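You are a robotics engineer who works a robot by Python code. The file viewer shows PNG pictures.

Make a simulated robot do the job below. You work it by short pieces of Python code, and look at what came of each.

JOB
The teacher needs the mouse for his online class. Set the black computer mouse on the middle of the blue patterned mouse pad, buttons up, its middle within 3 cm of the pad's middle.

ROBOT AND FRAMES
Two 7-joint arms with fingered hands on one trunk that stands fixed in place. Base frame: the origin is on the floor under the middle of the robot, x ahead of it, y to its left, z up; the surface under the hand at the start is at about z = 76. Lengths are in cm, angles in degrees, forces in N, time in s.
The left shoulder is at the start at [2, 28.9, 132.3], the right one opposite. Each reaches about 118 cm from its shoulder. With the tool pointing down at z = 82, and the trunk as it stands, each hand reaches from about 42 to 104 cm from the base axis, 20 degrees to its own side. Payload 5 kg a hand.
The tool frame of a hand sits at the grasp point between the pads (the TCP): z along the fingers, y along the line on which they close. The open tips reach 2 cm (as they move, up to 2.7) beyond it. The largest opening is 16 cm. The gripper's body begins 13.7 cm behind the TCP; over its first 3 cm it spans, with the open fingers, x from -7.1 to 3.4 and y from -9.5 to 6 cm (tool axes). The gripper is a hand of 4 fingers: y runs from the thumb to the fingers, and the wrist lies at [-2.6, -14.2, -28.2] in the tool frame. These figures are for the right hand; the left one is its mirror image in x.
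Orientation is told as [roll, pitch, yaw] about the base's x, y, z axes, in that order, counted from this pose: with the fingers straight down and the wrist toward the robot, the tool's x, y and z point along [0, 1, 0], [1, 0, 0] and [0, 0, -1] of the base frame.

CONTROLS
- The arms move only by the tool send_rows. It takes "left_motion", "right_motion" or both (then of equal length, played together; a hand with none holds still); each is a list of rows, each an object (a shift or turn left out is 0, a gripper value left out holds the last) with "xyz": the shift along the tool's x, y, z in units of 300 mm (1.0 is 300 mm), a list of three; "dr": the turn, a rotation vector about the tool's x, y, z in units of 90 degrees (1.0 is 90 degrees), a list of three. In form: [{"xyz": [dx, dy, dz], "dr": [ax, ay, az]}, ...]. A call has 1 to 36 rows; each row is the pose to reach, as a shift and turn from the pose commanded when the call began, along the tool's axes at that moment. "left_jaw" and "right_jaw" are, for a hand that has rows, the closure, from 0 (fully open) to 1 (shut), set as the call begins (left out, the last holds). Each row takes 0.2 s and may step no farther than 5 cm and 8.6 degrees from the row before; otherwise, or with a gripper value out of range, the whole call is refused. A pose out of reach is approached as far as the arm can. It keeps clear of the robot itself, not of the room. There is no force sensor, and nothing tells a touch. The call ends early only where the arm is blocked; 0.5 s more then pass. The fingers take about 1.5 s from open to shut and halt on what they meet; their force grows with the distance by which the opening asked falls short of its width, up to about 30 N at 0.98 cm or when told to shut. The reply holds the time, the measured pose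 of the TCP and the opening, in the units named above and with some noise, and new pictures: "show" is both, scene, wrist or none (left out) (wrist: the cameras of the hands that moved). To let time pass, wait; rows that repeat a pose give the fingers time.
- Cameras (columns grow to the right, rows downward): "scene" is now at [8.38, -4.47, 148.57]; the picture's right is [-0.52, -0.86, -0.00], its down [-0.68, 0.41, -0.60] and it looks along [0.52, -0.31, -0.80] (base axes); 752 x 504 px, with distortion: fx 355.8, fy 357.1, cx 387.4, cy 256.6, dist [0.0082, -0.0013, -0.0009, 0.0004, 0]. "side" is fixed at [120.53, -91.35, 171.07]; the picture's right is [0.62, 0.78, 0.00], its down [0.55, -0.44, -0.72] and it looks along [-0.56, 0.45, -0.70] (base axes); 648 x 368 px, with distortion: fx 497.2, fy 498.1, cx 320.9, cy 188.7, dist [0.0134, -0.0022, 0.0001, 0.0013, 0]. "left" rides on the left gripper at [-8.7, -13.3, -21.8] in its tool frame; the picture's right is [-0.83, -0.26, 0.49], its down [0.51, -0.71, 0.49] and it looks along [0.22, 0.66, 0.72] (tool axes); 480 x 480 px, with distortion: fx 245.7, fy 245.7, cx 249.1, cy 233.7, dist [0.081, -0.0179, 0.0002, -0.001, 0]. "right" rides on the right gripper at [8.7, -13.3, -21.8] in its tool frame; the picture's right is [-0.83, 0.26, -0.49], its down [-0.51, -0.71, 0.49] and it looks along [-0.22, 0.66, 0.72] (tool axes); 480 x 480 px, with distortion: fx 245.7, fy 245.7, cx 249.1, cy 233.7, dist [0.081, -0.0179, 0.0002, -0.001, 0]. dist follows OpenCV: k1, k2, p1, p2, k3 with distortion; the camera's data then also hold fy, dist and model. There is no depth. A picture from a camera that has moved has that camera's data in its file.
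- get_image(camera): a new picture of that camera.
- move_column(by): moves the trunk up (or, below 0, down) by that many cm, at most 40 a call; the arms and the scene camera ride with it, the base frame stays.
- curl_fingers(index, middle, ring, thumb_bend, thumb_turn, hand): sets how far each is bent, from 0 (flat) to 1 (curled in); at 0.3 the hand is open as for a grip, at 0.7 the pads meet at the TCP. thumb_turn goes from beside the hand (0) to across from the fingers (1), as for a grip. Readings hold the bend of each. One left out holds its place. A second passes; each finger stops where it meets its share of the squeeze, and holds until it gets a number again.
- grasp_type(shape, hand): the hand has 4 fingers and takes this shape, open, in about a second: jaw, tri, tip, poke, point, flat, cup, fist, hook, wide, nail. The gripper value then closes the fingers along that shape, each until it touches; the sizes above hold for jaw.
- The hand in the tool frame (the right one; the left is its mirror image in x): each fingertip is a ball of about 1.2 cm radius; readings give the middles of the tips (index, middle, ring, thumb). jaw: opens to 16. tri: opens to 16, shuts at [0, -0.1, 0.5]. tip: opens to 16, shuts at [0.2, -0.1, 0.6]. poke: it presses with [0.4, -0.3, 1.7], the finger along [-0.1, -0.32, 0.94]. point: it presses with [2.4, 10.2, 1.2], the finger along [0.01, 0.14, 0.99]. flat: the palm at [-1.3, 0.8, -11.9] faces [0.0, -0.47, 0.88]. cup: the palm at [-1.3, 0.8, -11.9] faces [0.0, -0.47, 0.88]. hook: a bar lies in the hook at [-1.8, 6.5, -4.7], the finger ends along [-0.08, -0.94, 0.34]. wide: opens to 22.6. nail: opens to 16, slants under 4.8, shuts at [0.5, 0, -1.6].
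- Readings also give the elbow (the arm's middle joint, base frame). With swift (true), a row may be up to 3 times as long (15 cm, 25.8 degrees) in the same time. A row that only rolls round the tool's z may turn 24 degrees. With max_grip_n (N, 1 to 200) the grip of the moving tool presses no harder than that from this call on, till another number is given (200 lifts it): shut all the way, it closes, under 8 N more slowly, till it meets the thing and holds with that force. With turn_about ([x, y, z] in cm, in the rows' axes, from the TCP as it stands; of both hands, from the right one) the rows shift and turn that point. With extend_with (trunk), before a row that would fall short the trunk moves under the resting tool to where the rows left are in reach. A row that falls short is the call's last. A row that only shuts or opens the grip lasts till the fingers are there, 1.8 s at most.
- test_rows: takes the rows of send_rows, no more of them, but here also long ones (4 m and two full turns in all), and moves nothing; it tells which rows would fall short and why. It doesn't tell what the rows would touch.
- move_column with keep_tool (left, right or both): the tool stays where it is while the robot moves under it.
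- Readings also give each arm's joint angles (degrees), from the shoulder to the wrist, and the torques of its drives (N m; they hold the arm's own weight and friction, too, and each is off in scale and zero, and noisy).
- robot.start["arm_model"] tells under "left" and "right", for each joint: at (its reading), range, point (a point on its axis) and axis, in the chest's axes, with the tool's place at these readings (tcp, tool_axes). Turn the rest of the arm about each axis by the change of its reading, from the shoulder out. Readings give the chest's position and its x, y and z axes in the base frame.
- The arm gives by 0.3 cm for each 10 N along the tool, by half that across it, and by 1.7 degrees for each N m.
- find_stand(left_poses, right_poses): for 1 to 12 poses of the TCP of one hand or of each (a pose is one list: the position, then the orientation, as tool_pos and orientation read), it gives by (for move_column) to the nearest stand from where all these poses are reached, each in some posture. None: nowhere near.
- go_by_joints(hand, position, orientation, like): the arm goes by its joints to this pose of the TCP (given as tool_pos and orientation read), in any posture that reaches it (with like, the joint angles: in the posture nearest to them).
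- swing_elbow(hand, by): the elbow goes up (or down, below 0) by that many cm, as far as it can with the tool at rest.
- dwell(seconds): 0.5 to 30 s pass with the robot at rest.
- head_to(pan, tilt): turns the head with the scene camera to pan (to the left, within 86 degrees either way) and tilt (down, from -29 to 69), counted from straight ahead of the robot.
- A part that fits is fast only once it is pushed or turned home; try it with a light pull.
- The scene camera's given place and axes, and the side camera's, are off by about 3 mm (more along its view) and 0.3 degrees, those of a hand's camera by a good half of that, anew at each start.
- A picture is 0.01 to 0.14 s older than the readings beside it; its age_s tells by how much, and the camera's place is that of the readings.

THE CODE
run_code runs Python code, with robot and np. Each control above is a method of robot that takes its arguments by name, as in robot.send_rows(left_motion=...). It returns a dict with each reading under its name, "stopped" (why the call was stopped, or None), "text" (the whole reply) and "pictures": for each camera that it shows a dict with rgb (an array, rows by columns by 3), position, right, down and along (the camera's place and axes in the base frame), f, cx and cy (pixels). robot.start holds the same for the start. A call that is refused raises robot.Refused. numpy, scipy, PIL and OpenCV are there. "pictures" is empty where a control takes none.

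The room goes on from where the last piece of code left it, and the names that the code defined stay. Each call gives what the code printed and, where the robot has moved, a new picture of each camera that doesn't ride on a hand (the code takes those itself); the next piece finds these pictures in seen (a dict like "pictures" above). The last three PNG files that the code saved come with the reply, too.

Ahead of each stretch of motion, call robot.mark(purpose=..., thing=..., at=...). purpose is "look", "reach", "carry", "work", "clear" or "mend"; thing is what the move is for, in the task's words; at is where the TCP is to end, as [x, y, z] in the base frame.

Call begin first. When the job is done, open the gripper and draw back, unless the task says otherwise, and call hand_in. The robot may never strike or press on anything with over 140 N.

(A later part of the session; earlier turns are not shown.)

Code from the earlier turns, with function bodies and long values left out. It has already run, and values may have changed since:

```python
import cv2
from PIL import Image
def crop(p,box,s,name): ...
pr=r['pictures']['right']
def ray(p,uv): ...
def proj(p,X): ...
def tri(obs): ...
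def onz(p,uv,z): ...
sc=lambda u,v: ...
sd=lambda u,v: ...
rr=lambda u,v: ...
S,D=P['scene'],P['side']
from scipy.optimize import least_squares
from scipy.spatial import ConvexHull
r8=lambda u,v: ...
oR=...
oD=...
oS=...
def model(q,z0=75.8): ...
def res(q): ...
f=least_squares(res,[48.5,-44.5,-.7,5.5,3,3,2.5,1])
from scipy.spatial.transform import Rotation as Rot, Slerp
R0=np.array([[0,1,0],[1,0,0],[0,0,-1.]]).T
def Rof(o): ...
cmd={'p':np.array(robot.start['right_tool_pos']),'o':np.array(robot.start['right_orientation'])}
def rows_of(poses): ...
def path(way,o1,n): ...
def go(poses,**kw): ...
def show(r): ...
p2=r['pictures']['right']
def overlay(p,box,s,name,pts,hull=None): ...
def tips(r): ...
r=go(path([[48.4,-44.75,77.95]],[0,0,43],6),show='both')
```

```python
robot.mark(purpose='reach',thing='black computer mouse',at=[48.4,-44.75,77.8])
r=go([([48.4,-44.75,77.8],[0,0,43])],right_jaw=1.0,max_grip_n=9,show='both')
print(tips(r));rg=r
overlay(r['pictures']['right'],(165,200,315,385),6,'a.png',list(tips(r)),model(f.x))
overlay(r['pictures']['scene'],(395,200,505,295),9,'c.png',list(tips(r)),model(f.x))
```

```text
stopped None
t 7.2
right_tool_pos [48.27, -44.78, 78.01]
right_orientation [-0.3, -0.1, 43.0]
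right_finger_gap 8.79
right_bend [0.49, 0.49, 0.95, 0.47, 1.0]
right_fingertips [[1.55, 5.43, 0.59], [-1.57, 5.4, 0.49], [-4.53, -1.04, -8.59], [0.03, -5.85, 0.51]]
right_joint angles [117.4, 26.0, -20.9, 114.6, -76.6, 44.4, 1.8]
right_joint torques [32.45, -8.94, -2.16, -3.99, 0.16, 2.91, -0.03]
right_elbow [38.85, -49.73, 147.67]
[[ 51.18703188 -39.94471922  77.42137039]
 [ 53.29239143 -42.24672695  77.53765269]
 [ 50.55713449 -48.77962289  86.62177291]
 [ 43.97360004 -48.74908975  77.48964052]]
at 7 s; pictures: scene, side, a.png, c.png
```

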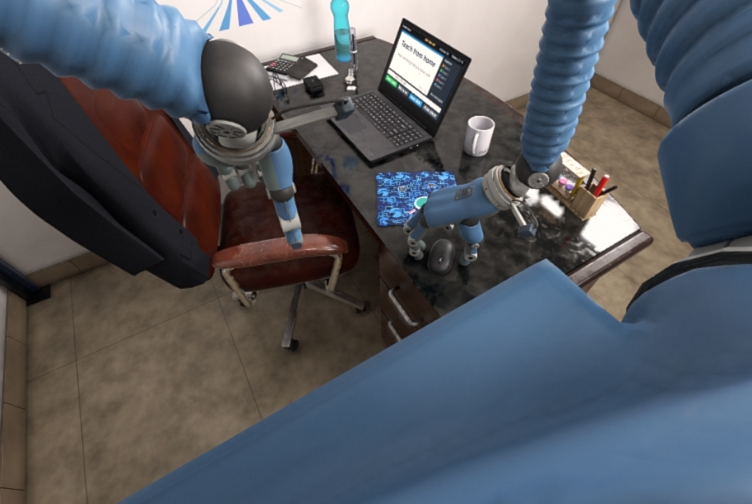

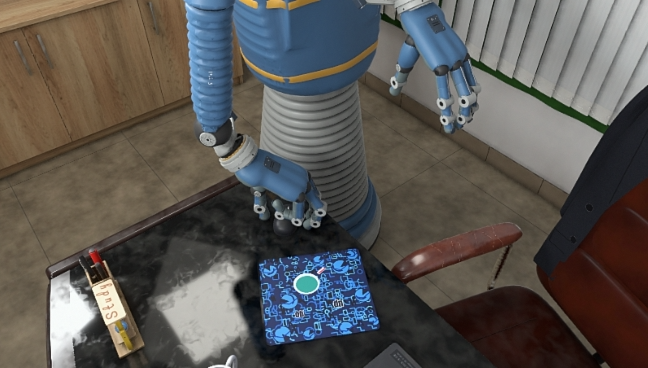

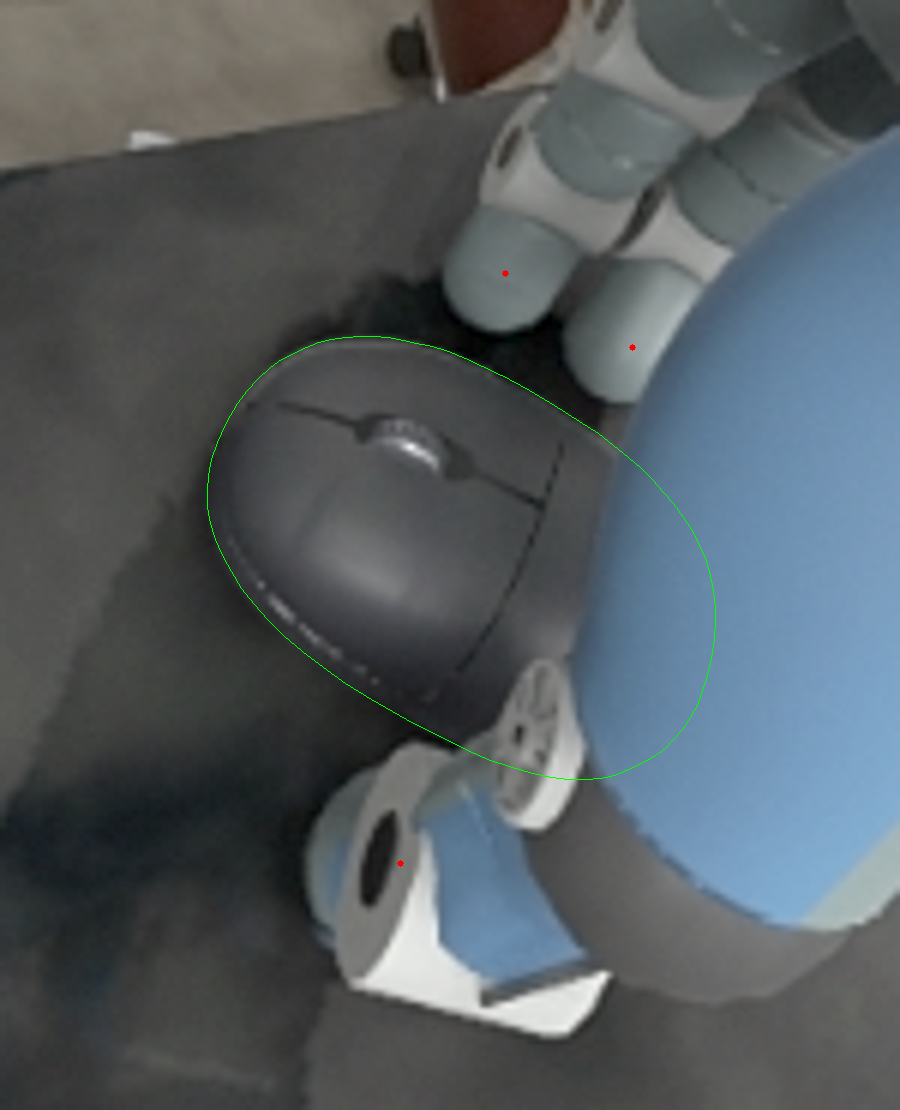

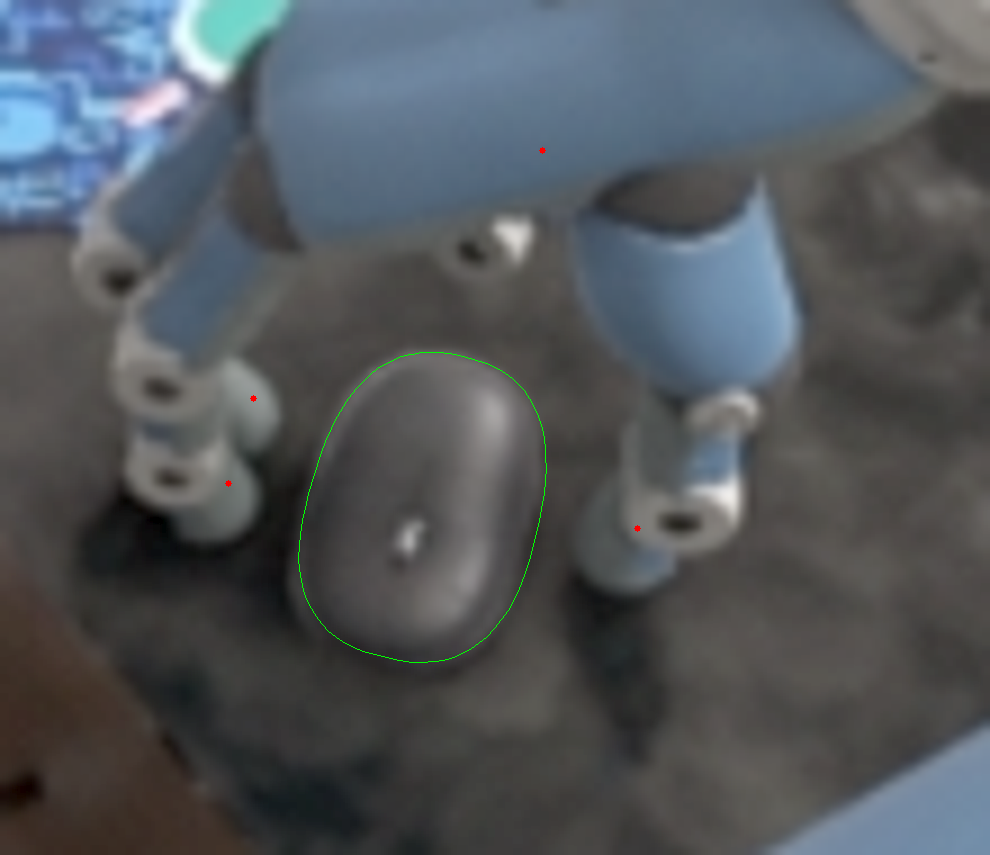

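```python
robot.mark(purpose='mend',thing='black computer mouse',at=[48.4,-44.75,78.2])
r=go([([48.4,-44.75,78.2],[0,0,43])]*4,right_jaw=1.0,max_grip_n=9,show='both')
print(tips(r));rg=r
overlay(r['pictures']['right'],(165,200,315,385),6,'a.png',list(tips(r)),model(f.x))
overlay(r['pictures']['scene'],(395,200,505,295),9,'c.png',list(tips(r)),model(f.x))
```

```text
stopped None
t 8.6
right_tool_pos [48.32, -44.77, 78.19]
right_orientation [0.0, -0.1, 43.0]
right_finger_gap 5.27
right_bend [0.57, 0.58, 0.95, 0.55, 1.0]
right_fingertips [[1.54, 3.75, 0.67], [-1.55, 3.61, 0.66], [-4.53, -1.04, -8.59], [0.0, -4.52, 0.46]]
right_joint angles [117.7, 25.9, -21.0, 114.5, -77.1, 44.3, 2.4]
right_joint torques [35.16, -8.47, -1.93, -3.8, 0.23, 3.71, 0.26]
right_elbow [38.5, -49.56, 147.93]
[[ 50.01314995 -41.08542784  77.526546  ]
 [ 52.01812276 -43.4408023   77.53630164]
 [ 50.63788115 -48.80253425  86.77817178]
 [ 45.01487347 -47.85208035  77.72211182]]
at 9 s; pictures: scene, side, a.png, c.png
```

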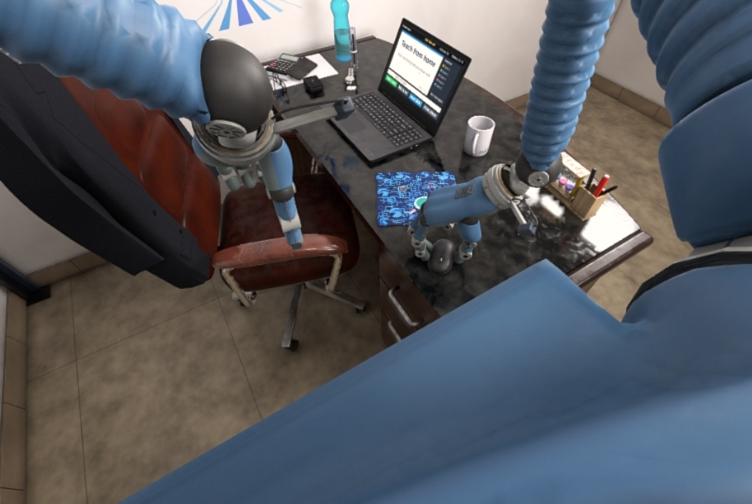

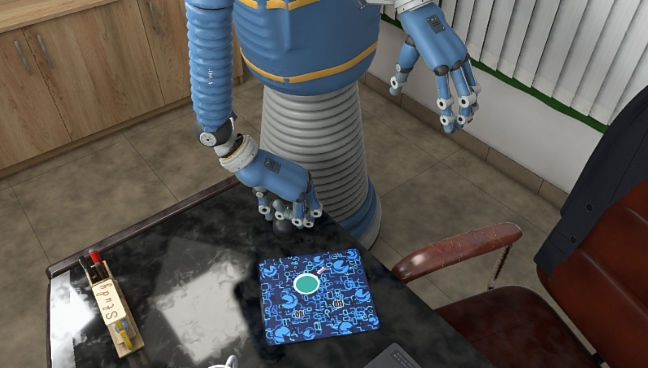

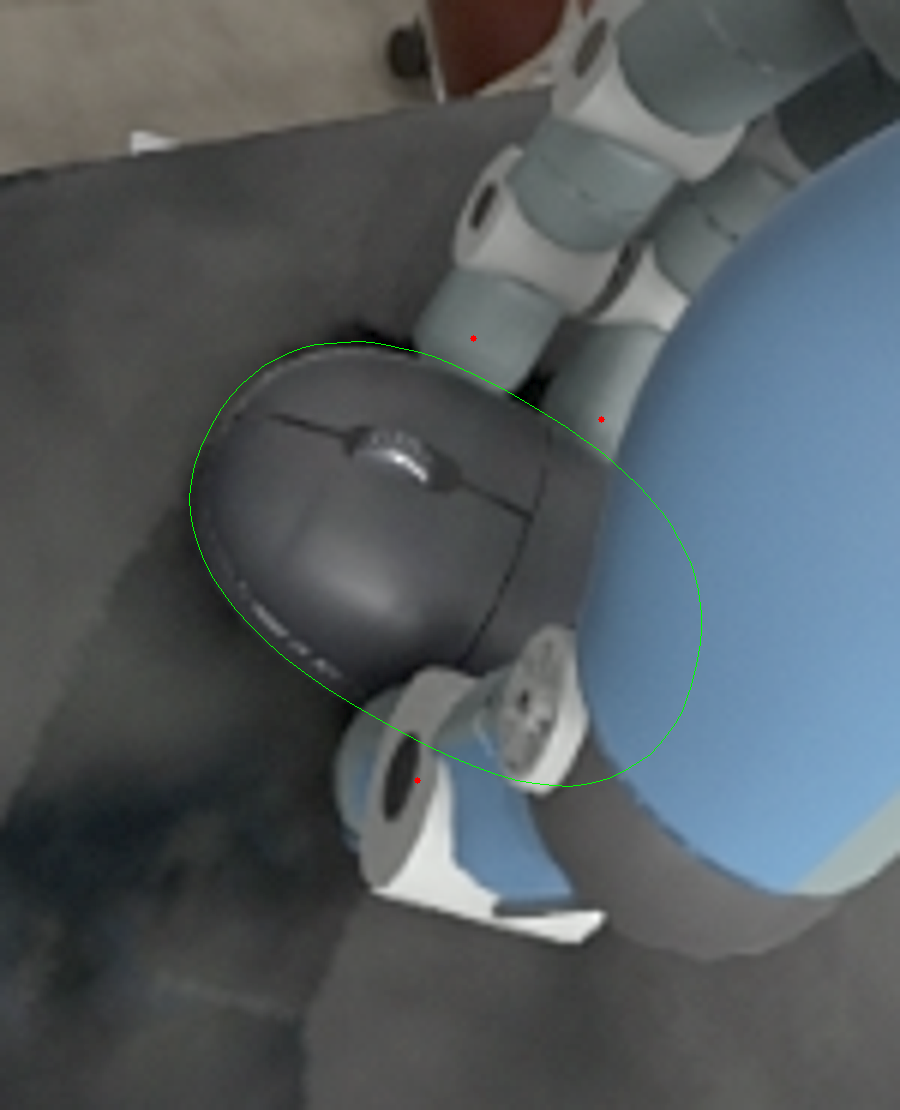

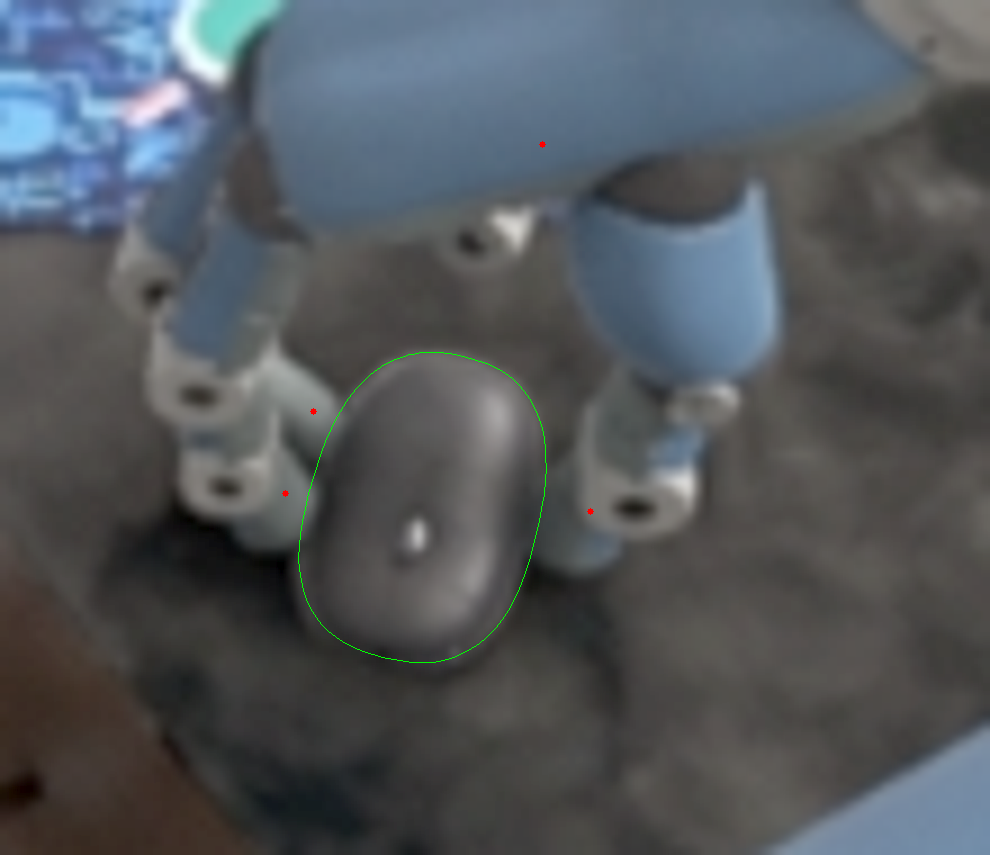

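```python
robot.mark(purpose='carry',thing='black computer mouse',at=[69.95,-52.2,78.5])
r=go(path([[48.5,-44.8,80],[49.6,-45.2,82]],[0,0,43],5),show='both')
d=np.array(r['right_tool_pos'])-np.array(rg['right_tool_pos'])
overlay(r['pictures']['right'],(165,200,315,385),6,'a.png',list(tips(r)),model(f.x)+d)
overlay(r['pictures']['scene'],(395,200,505,295),9,'c.png',list(tips(r)),model(f.x)+d)
```

```text
stopped None
t 11.0
right_tool_pos [49.44, -45.3, 82.12]
right_orientation [0.0, -0.1, 43.0]
right_finger_gap 0.0
right_bend [0.7, 0.7, 0.95, 0.69, 1.0]
right_fingertips [[1.51, 1.0, 0.71], [-1.51, 1.01, 0.56], [-4.52, -1.14, -8.7], [0.03, -1.6, 0.46]]
right_joint angles [122.8, 24.2, -23.5, 115.7, -81.1, 43.7, 7.7]
right_joint torques [34.83, -9.63, -2.56, -5.76, 0.37, 3.77, 0.12]
right_elbow [37.62, -48.31, 151.15]
at 11 s; pictures: scene, side, a.png, c.png
```

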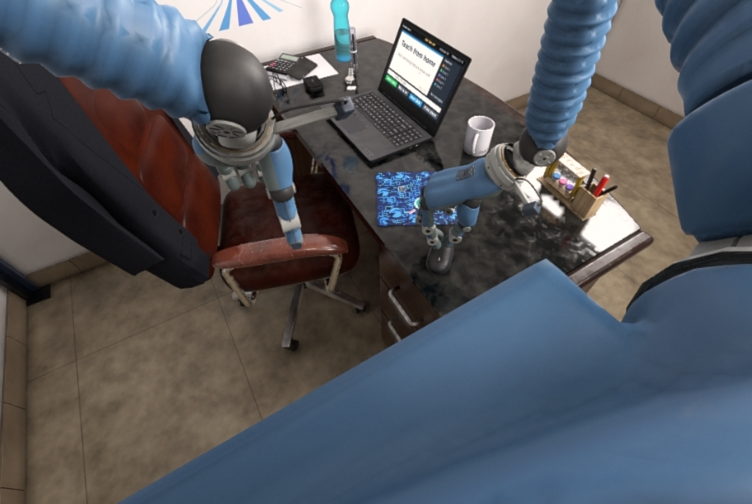

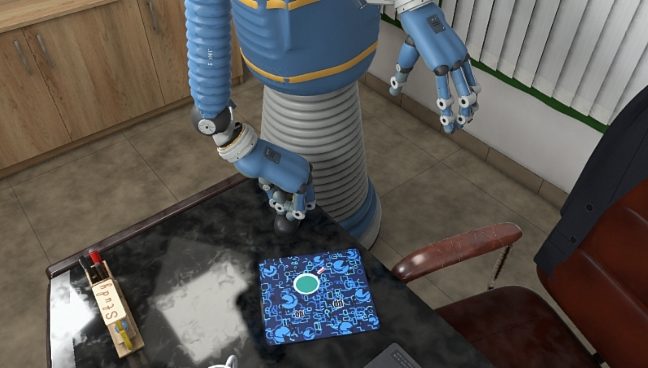

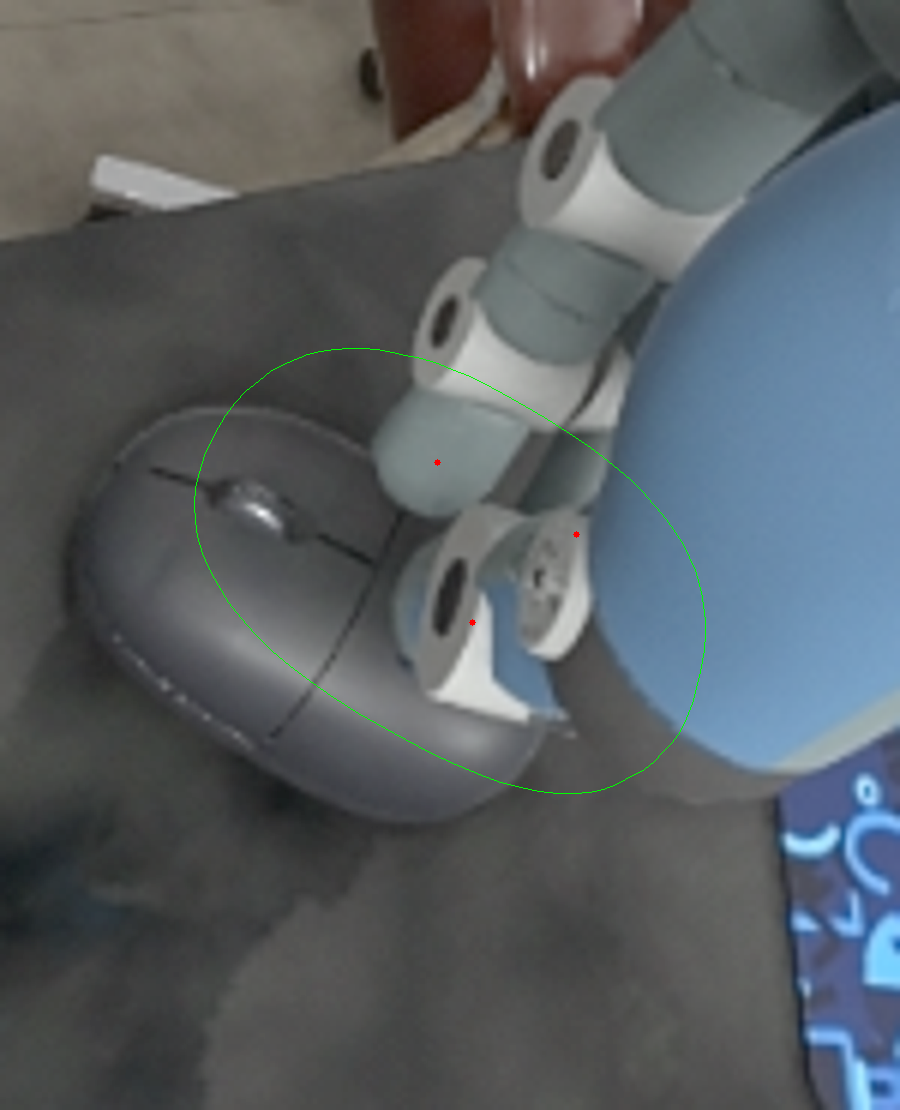

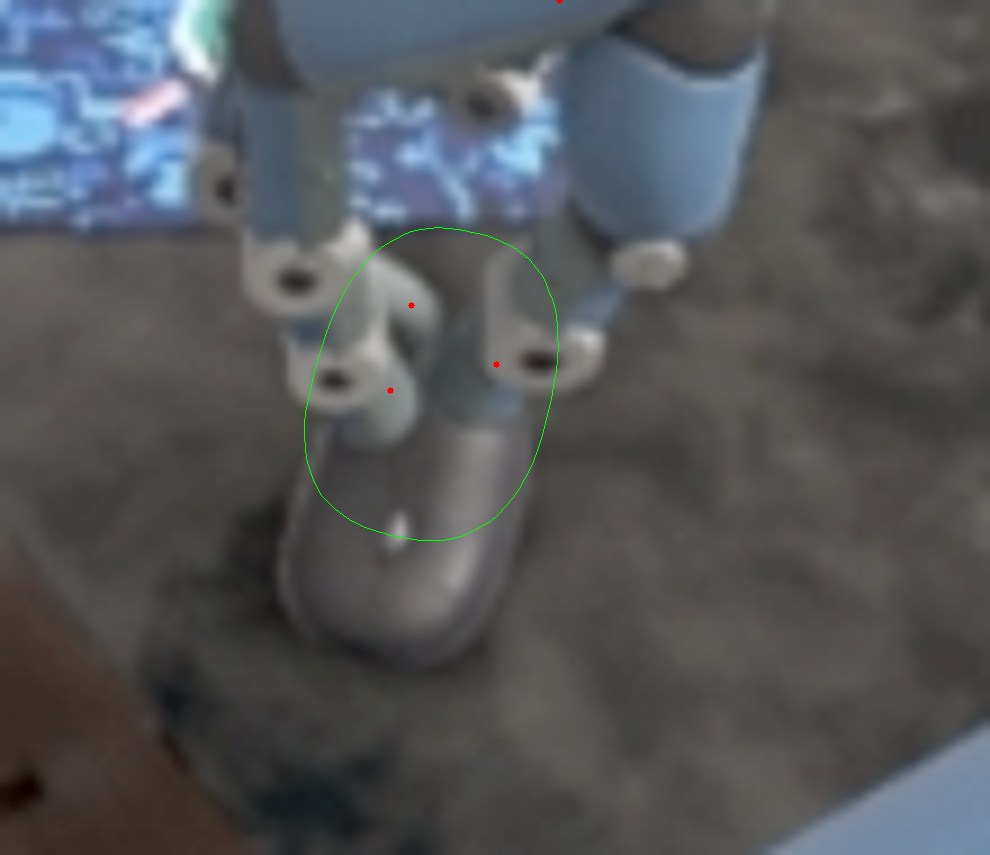

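```python
p5=robot.get_image(camera='right')['pictures']['right']
def crop2(p,box,s,name,g=0.6):
    im=np.array(Image.fromarray(p['rgb']).crop(box).resize(((box[2]-box[0])*s,(box[3]-box[1])*s),Image.LANCZOS))
    Image.fromarray(np.clip(330*(im/255.)**g,0,255).astype(np.uint8)).save(name)
ims=[robot.get_image(camera='right')['pictures']['right']['rgb'].astype(float) for i in range(8)]
p5=dict(p5);p5['rgb']=np.mean(ims,0).astype(np.uint8)
crop2(p5,(168,255,268,345),10,'a.png',0.8)
crop2(p2,(170,268,265,350),10,'b.png',0.8)
crop2(pr,(33,235,138,302),10,'c.png',0.8)
```

```text
at 11 s; pictures: a.png, b.png, c.png
```

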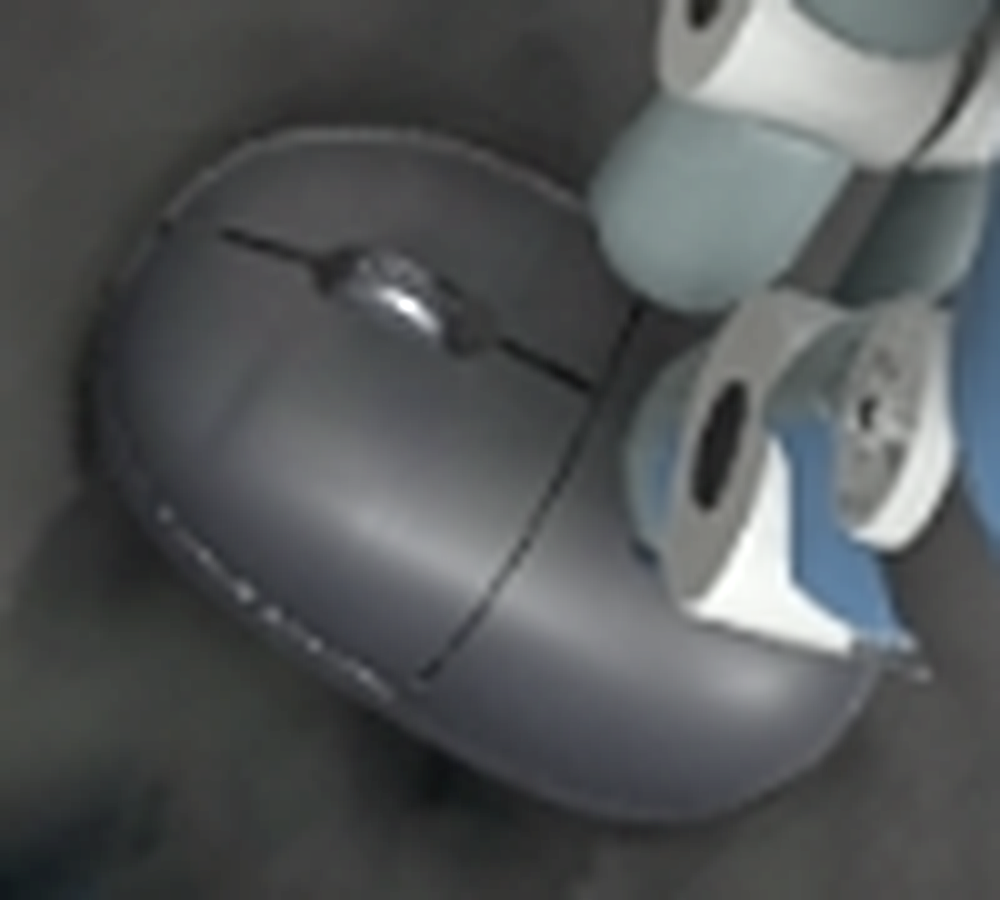

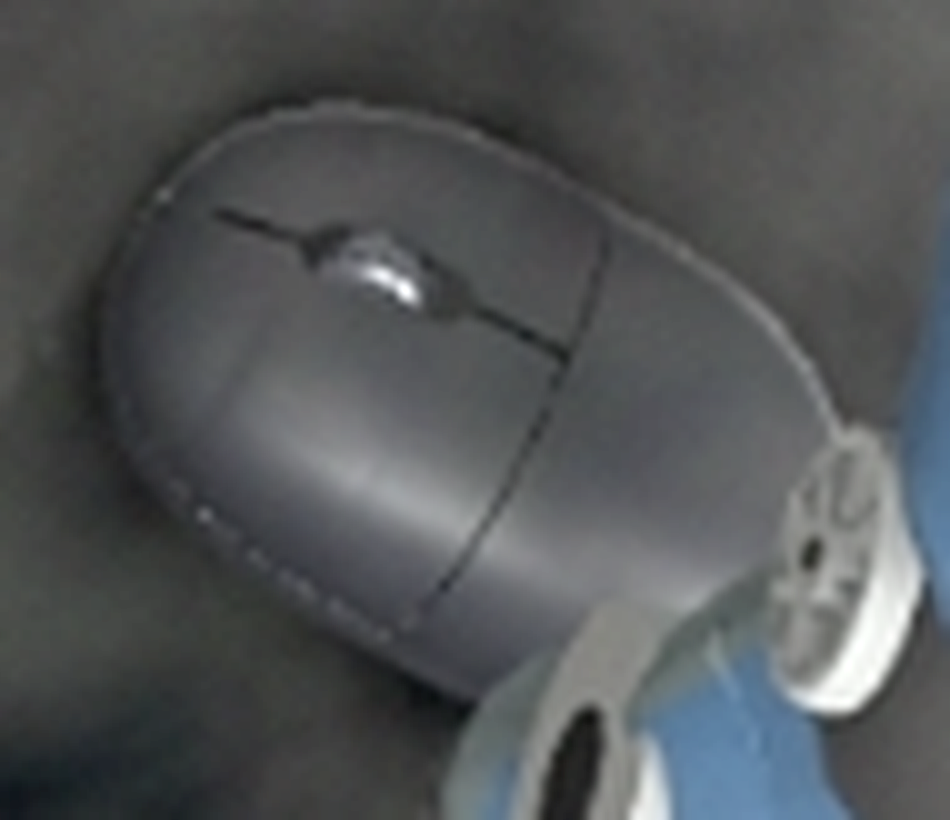

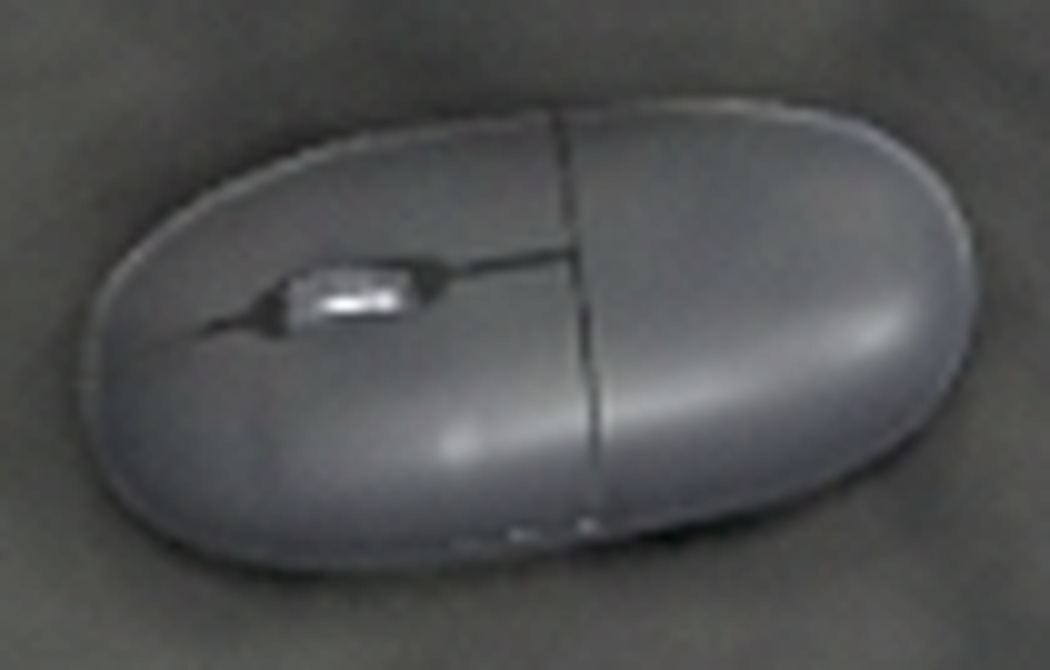

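```python
cb=lambda box,s:(lambda u,v:np.array([box[0]+(u+.5)/s-.5,box[1]+(v+.5)/s-.5]))
a1,a2,a5=cb((33,235),10),cb((170,268),10),cb((168,255),10)
J,e=tri([(pr,a1(575,255)),(p2,a2(570,358))]);print(J,e)
N,e=tri([(pr,a1(200,335)),(p2,a2(215,213))]);print(N,e)
print('side seam',tri([(pr,a1(590,525)),(p2,a2(400,632))]))
th=np.arctan2(J[1]-N[1],J[0]-N[0]);print(np.degrees(th))
for th in np.radians([-45,-48]):
    ax=np.array([np.cos(th),np.sin(th),0]);sy=np.array([-np.sin(th),np.cos(th),0])
    for p,a,L in ((p2,a2,[(607,240),(595,295),(570,358),(540,435),(505,505),(470,560),(435,600),(400,632),(385,655)]),):
        out=[]
        for q in L:
            o,d=ray(p,a(*q));X=o+d*((J-o)@ax)/(d@ax);out.append((round((X-J)@sy,2),round(X[2],2)))
        print(np.degrees(th),np.array(out).tolist())
J5=onz(p5,a5(595,390),J[2]);N5=onz(p5,a5(222,233),N[2]);print(J5,N5,np.degrees(np.arctan2(*(J5-N5)[1::-1])))
```

```text
[ 48.35834669 -44.90935804  78.98839845] [array([-0.2, -0.5]), array([-0.2,  0.6])]
[ 47.18272444 -40.59629328  73.51791093] [array([-0.2, -0.5]), array([-0.2,  0.5])]
side seam (array([ 45.97134609, -46.88960077,  76.82932903]), [array([-0.1, -0.8]), array([-0.4,  0.9])])
-74.75314290479842
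-45.0 [[1.74, 78.96], [0.88, 79.17], [0.07, 78.99], [-0.89, 78.8], [-1.66, 78.35], [-2.18, 77.71], [-2.48, 76.88], [-2.67, 75.92], [-2.89, 75.63]]
-48.00000000000001 [[1.9, 78.66], [0.96, 79.03], [0.08, 78.98], [-0.95, 78.95], [-1.77, 78.63], [-2.33, 78.09], [-2.64, 77.33], [-2.84, 76.41], [-3.07, 76.17]]
[ 48.52261131 -44.47094153  78.98839845] [ 47.53671601 -39.98954211  73.51791093] -77.59273474193766
at 11 s; pictures: none, as the robot has not moved
```

```python
o2=np.array([a2(*q) for q in [(102,350),(115,265),(160,190),(230,125),(330,98),(430,112),(530,160),(620,210),(720,270),(800,360),(838,430),(470,700),(380,655),(270,595),(170,515),(118,440)]])
o5=np.array([a5(*q) for q in [(88,400),(105,320),(150,245),(210,175),(290,130),(380,128),(480,152),(570,200),(875,670),(840,745),(770,800),(680,826),(580,815),(480,775),(385,715),(270,645),(160,555),(105,475)]])
def rs(X,p,o,off=0):
    E=ConvexHull(proj(p,X)-off).equations;return list((o@E[:,:2].T+E[:,2]).max(1))
def res2(q):
    X=model(q[:8],76.1);q5=q[:8].copy();q5[:3]=q[8:11]
    return np.array(rs(X,p2,o2)+rs(X,pr,oR,q[11:13])+rs(X,S,oS,q[13:15])+rs(X,D,oD,q[15:17])+rs(model(q5,76.1),p5,o5)+[(q[7]-.7)*3]+list(q[11:]*0.3))
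g=least_squares(res2,np.r_[f.x,f.x[:3],np.zeros(6)]);print(g.x.round(2),np.degrees(g.x[[2,10]]),np.abs(g.fun).mean())
q5=g.x[:8].copy();q5[:3]=g.x[8:11]
overlay(p5,(168,255,268,345),10,'a.png',[],model(q5,76.1))
overlay(seen['scene'],(395,200,505,295),9,'c.png',[],model(q5,76.1))
```

```text
[ 48.29 -44.87  -0.85   5.13   3.18   3.07   2.65   0.32  48.43 -44.66
  -0.87  -1.16  -0.5    1.34  -1.41  -0.43   0.25] [-48.49143964 -49.81006863] 0.32638164268300934
at 11 s; pictures: a.png, c.png
```

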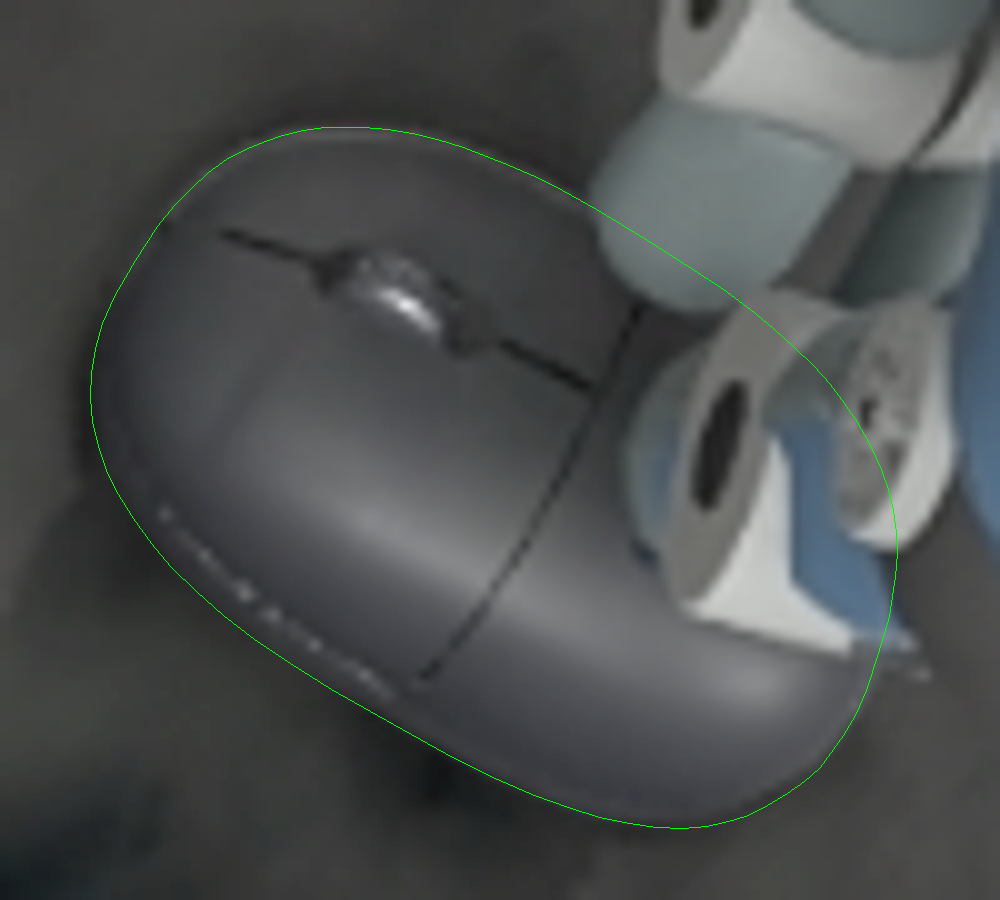

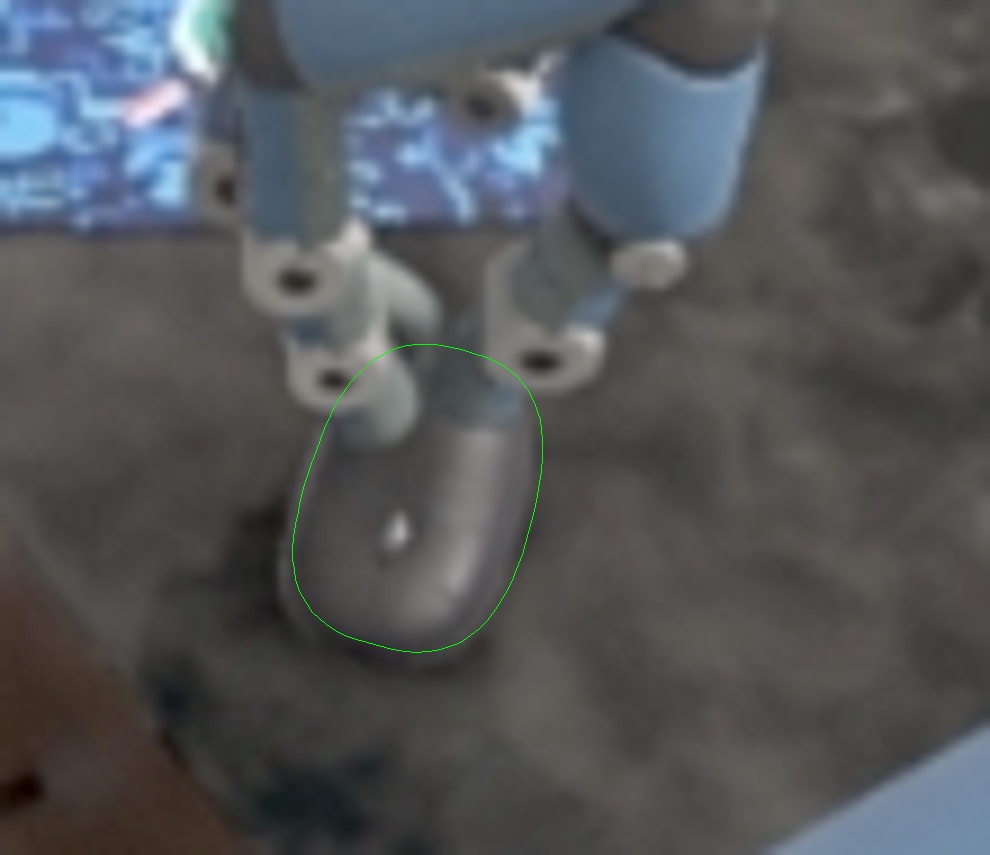

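```python
robot.mark(purpose='mend',thing='black computer mouse',at=[48.6,-44.6,77.95])
o=[0,-1.2,41.5]
poses=[([49.35,-45.05,82],[0,-.3,42.6]),([49.05,-44.85,82],[0,-.6,42.2]),([48.8,-44.7,81.9],[0,-.9,41.8]),([48.7,-44.65,81.5],o),([48.7,-44.65,80.6],o),([48.7,-44.65,79.5],o),([48.7,-44.65,78.5],o),([48.7,-44.65,77.95],o)]
r=go(poses,right_jaw=0.48,show='both')
print(tips(r))
overlay(r['pictures']['right'],(165,200,315,385),6,'a.png',list(tips(r)),model(q5,76.1))
overlay(r['pictures']['scene'],(395,200,505,295),9,'c.png',list(tips(r)),model(q5,76.1))
```

```text
stopped None
t 13.2
right_tool_pos [48.54, -44.5, 78.22]
right_orientation [0.0, -0.7, 41.7]
right_finger_gap 8.28
right_bend [0.49, 0.49, 0.95, 0.49, 1.0]
right_fingertips [[1.5, 5.48, 0.6], [-1.52, 5.36, 0.61], [-4.52, -1.14, -8.7], [0.0, -5.61, 0.49]]
right_joint angles [117.5, 27.1, -20.2, 114.6, -75.7, 44.0, 1.5]
right_joint torques [33.76, -8.68, -1.47, -3.94, 0.23, 3.72, 0.07]
right_elbow [38.44, -50.06, 147.7]
[[ 51.63889936 -39.72997617  77.68699394]
 [ 53.55839635 -42.0645639   77.67552865]
 [ 50.61637859 -48.70381653  86.90542334]
 [ 44.35614202 -48.22768148  77.66149919]]
at 13 s; pictures: scene, side, a.png, c.png
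```

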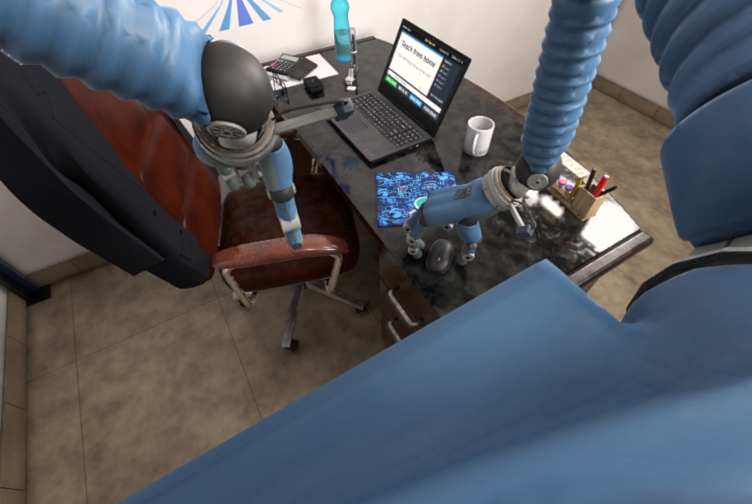

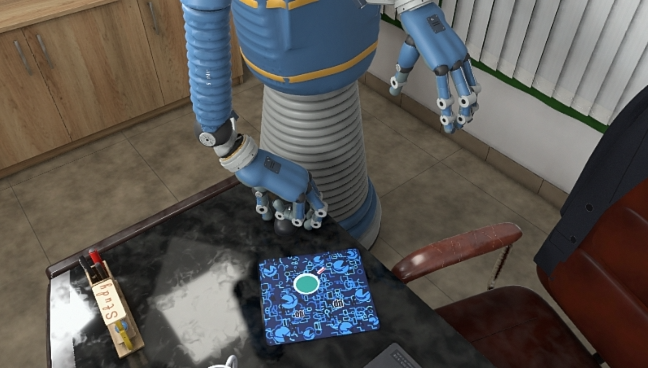

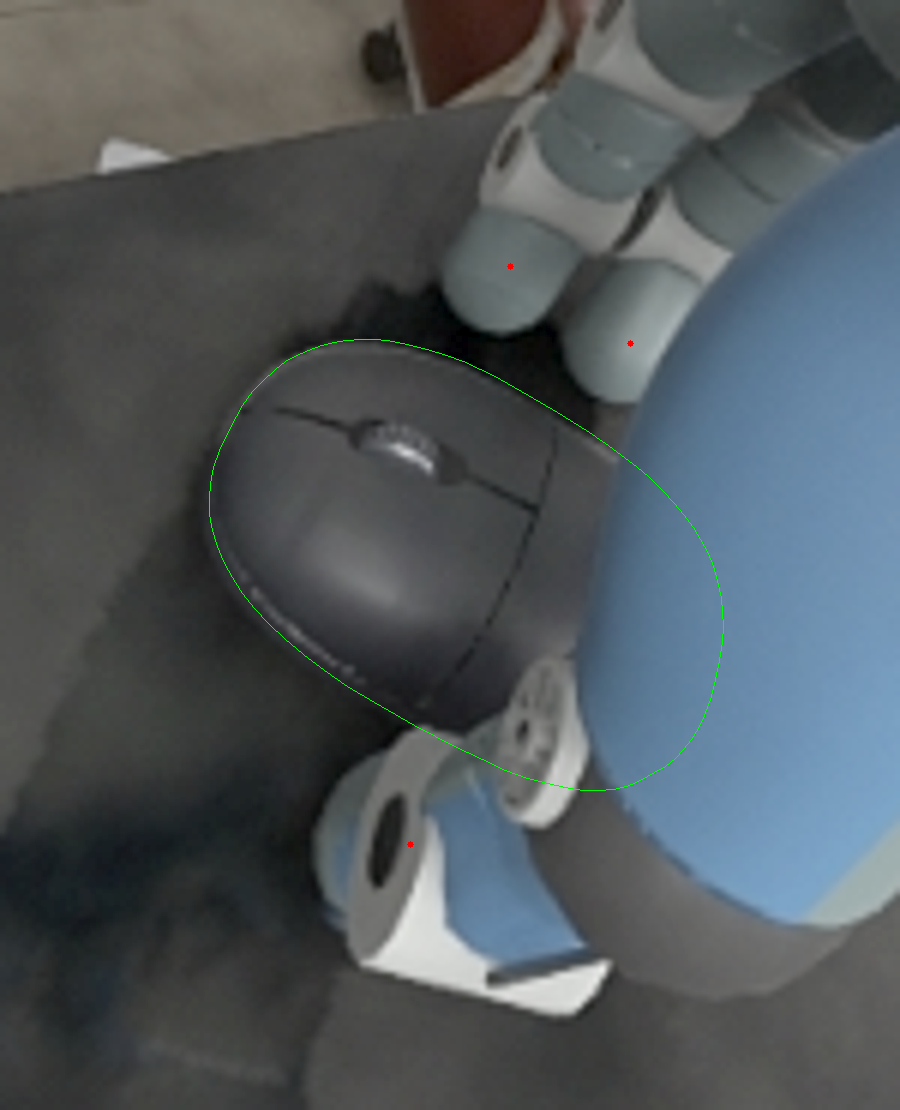

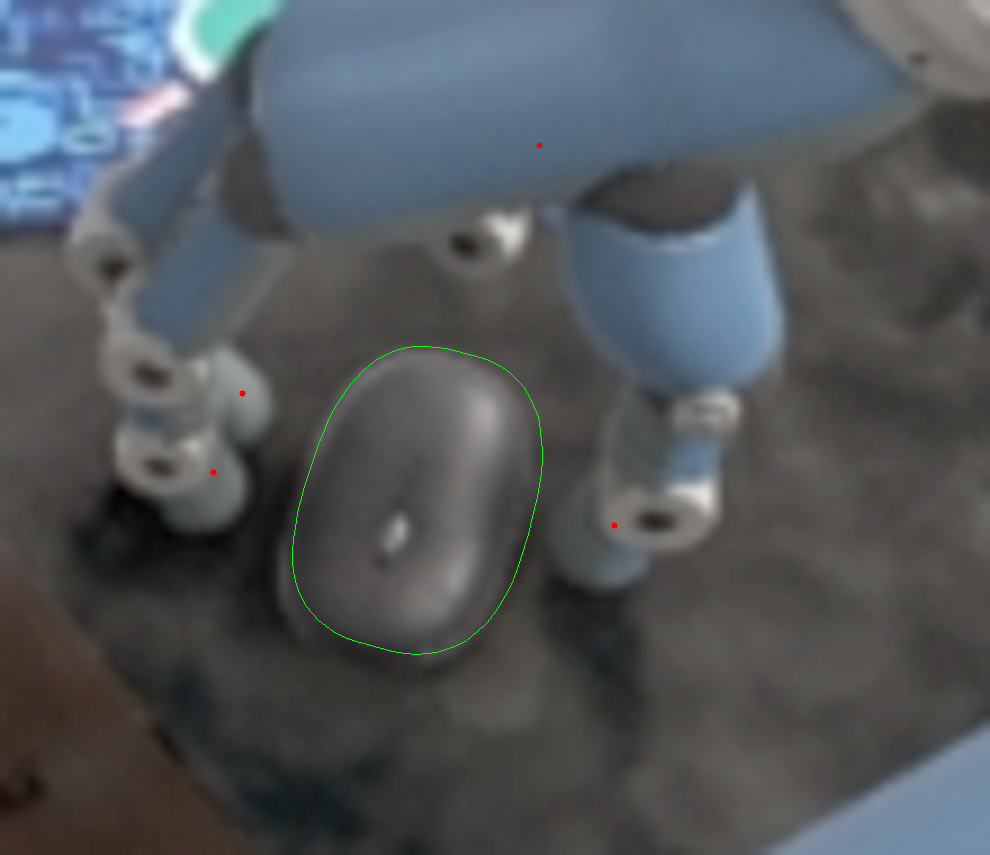

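```python
def camR(p): return np.array([p['right'],p['down'],p['along']]).T
Rt=Rof(r['right_orientation']);pc=r['pictures']['right']
tc=Rt.T@(pc['position']-np.array(r['right_tool_pos']));Rc=Rt.T@camR(pc);print(tc)
def toolnow(n=5):
    out=[]
    for i in range(n):
        p=robot.get_image(camera='right')['pictures']['right'];R=camR(p)@Rc.T
        out.append(np.r_[p['position']-R@tc,Rot.from_matrix(R@R0.T).as_euler('xyz',degrees=True)])
    return np.array(out).round(2)
print(toolnow())
print(r['text'])
```

```text
[  8.78292844 -13.36743342 -21.64492531]
[[ 48.54 -44.5   78.22  -0.    -0.7   41.7 ]
 [ 48.54 -44.5   78.22  -0.    -0.7   41.7 ]
 [ 48.54 -44.5   78.22  -0.    -0.7   41.7 ]
 [ 48.54 -44.5   78.22  -0.    -0.7   41.7 ]
 [ 48.54 -44.5   78.22  -0.    -0.7   41.7 ]]
t: 13.2
left_tool_pos: [58.92, -11.33, 102.91]
left_orientation: [0.1, 0.1, 0.0]
left_finger_gap: 15.95
left_shape: jaw
left_bend: [0.3, 0.3, 0.3, 0.3, 0.97]
left_fingertips: [[-1.07, 9.12, 0.55], [1.84, 9.16, 0.67], [4.76, 9.29, -0.06], [-0.07, -9.32, 0.3]]
left_joint angles: [127.1, -3.6, 53.4, 108.3, 76.7, 55.6, -63.9]
left_joint torques: [38.04, 6.7, 12.13, -4.34, -2.29, 1.97, 0.41]
left_elbow: [38.76, 23.06, 157.65]
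right_tool_pos: [48.54, -44.5, 78.22]
right_orientation: [0.0, -0.7, 41.7]
right_finger_gap: 8.28
right_shape: tri
right_bend: [0.49, 0.49, 0.95, 0.49, 1.0]
right_fingertips: [[1.5, 5.48, 0.6], [-1.52, 5.36, 0.61], [-4.52, -1.14, -8.7], [0.0, -5.61, 0.49]]
right_joint angles: [117.5, 27.1, -20.2, 114.6, -75.7, 44.0, 1.5]
right_joint torques: [33.76, -8.68, -1.47, -3.94, 0.23, 3.72, 0.07]
right_elbow: [38.44, -50.06, 147.7]
right joints allow a turn about the tool's z of: [360.0, -180.0]
trunk travel left (down, up): [-32.5, 36.5]
chest position: [0.78, -0.53, 132.33]
chest axes: [[1.0, 0.0, -0.0067], [0.0, 1.0, 0.0032], [0.0067, -0.0032, 1.0]]
head pan, tilt: [-31.2, 52.4]
at 13 s; pictures: none, as the robot has not moved
```

```python
robot.mark(purpose='mend',thing='black computer mouse',at=[48.5,-44.55,77.9])
r=go([([48.67,-44.7,77.65],o)])
print(tips(r))
if r['right_joint torques'][5]>3.2:
    r=go([(cmd['p'],o)],right_jaw=1.0,max_grip_n=18,show='both')
    print(tips(r));rg=r
    overlay(r['pictures']['right'],(165,200,315,385),6,'a.png',list(tips(r)),model(q5,76.1))
    overlay(r['pictures']['scene'],(395,200,505,295),9,'c.png',list(tips(r)),model(q5,76.1))
```

```text
stopped None
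t 13.8
right_tool_pos [48.54, -44.61, 78.16]
right_orientation [0.0, -0.6, 41.6]
right_finger_gap 8.38
right_bend [0.49, 0.49, 0.95, 0.49, 1.0]
right_fingertips [[1.5, 5.48, 0.6], [-1.52, 5.36, 0.61], [-4.52, -1.14, -8.7], [0.0, -5.61, 0.49]]
right_joint angles [117.5, 27.0, -20.2, 114.5, -75.8, 43.8, 1.9]
right_joint torques [30.48, -8.35, -1.86, -3.93, 0.09, 3.18, -0.16]
right_elbow [38.32, -50.2, 147.85]
[[ 51.64651799 -39.84601521  77.61741828]
 [ 53.56192261 -42.1839627   77.60616221]
 [ 50.62037561 -48.80736843  86.84758514]
 [ 44.34891982 -48.33101511  77.61128016]]
at 14 s; pictures: scene, side
```

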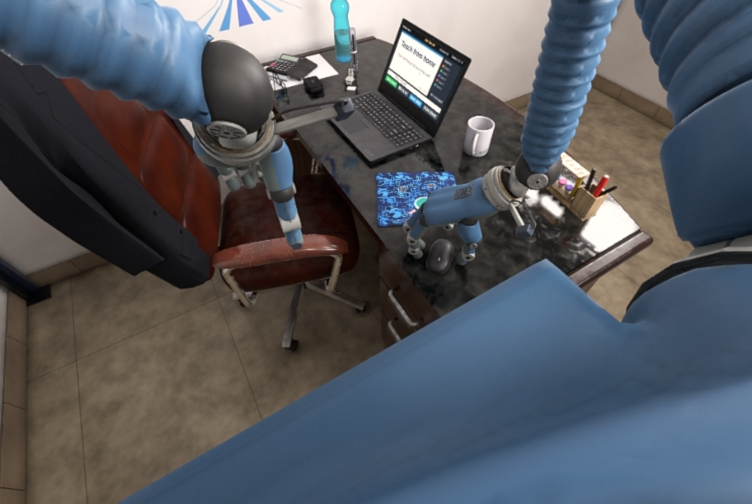

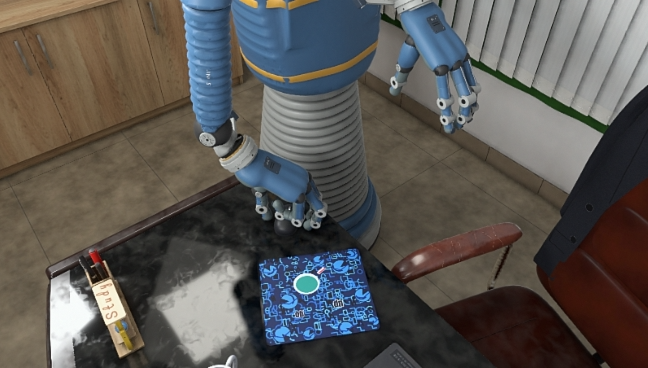

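```python
robot.mark(purpose='mend',thing='black computer mouse',at=[48.6,-44.65,78.05])
o=[0,0.2,41.5]
r=go([([48.65,-44.68,78.05],o)]*7,right_jaw=1.0,max_grip_n=22,show='both')
print(tips(r));rg=r
overlay(r['pictures']['right'],(165,200,315,385),6,'a.png',list(tips(r)),model(q5,76.1))
overlay(r['pictures']['scene'],(395,200,505,295),9,'c.png',list(tips(r)),model(q5,76.1))
```

```text
stopped None
t 15.7
right_tool_pos [48.58, -44.73, 78.26]
right_orientation [-0.1, 0.2, 41.6]
right_finger_gap 5.23
right_bend [0.57, 0.58, 0.98, 0.56, 1.0]
right_fingertips [[1.51, 3.82, 0.68], [-1.62, 3.76, 0.55], [-4.56, -1.16, -9.4], [-0.08, -4.08, 0.53]]
right_joint angles [117.8, 26.4, -20.3, 114.7, -75.5, 43.2, 2.1]
right_joint torques [34.49, -9.26, -2.29, -4.06, 0.22, 3.67, -0.07]
right_elbow [38.46, -49.79, 148.12]
[[ 50.43305033 -41.06711346  77.56403546]
 [ 52.46647156 -43.44706963  77.69970675]
 [ 50.75372357 -48.87603213  87.67193622]
 [ 45.58134745 -47.5005459   77.74438552]]
at 16 s; pictures: scene, side, a.png, c.png
```

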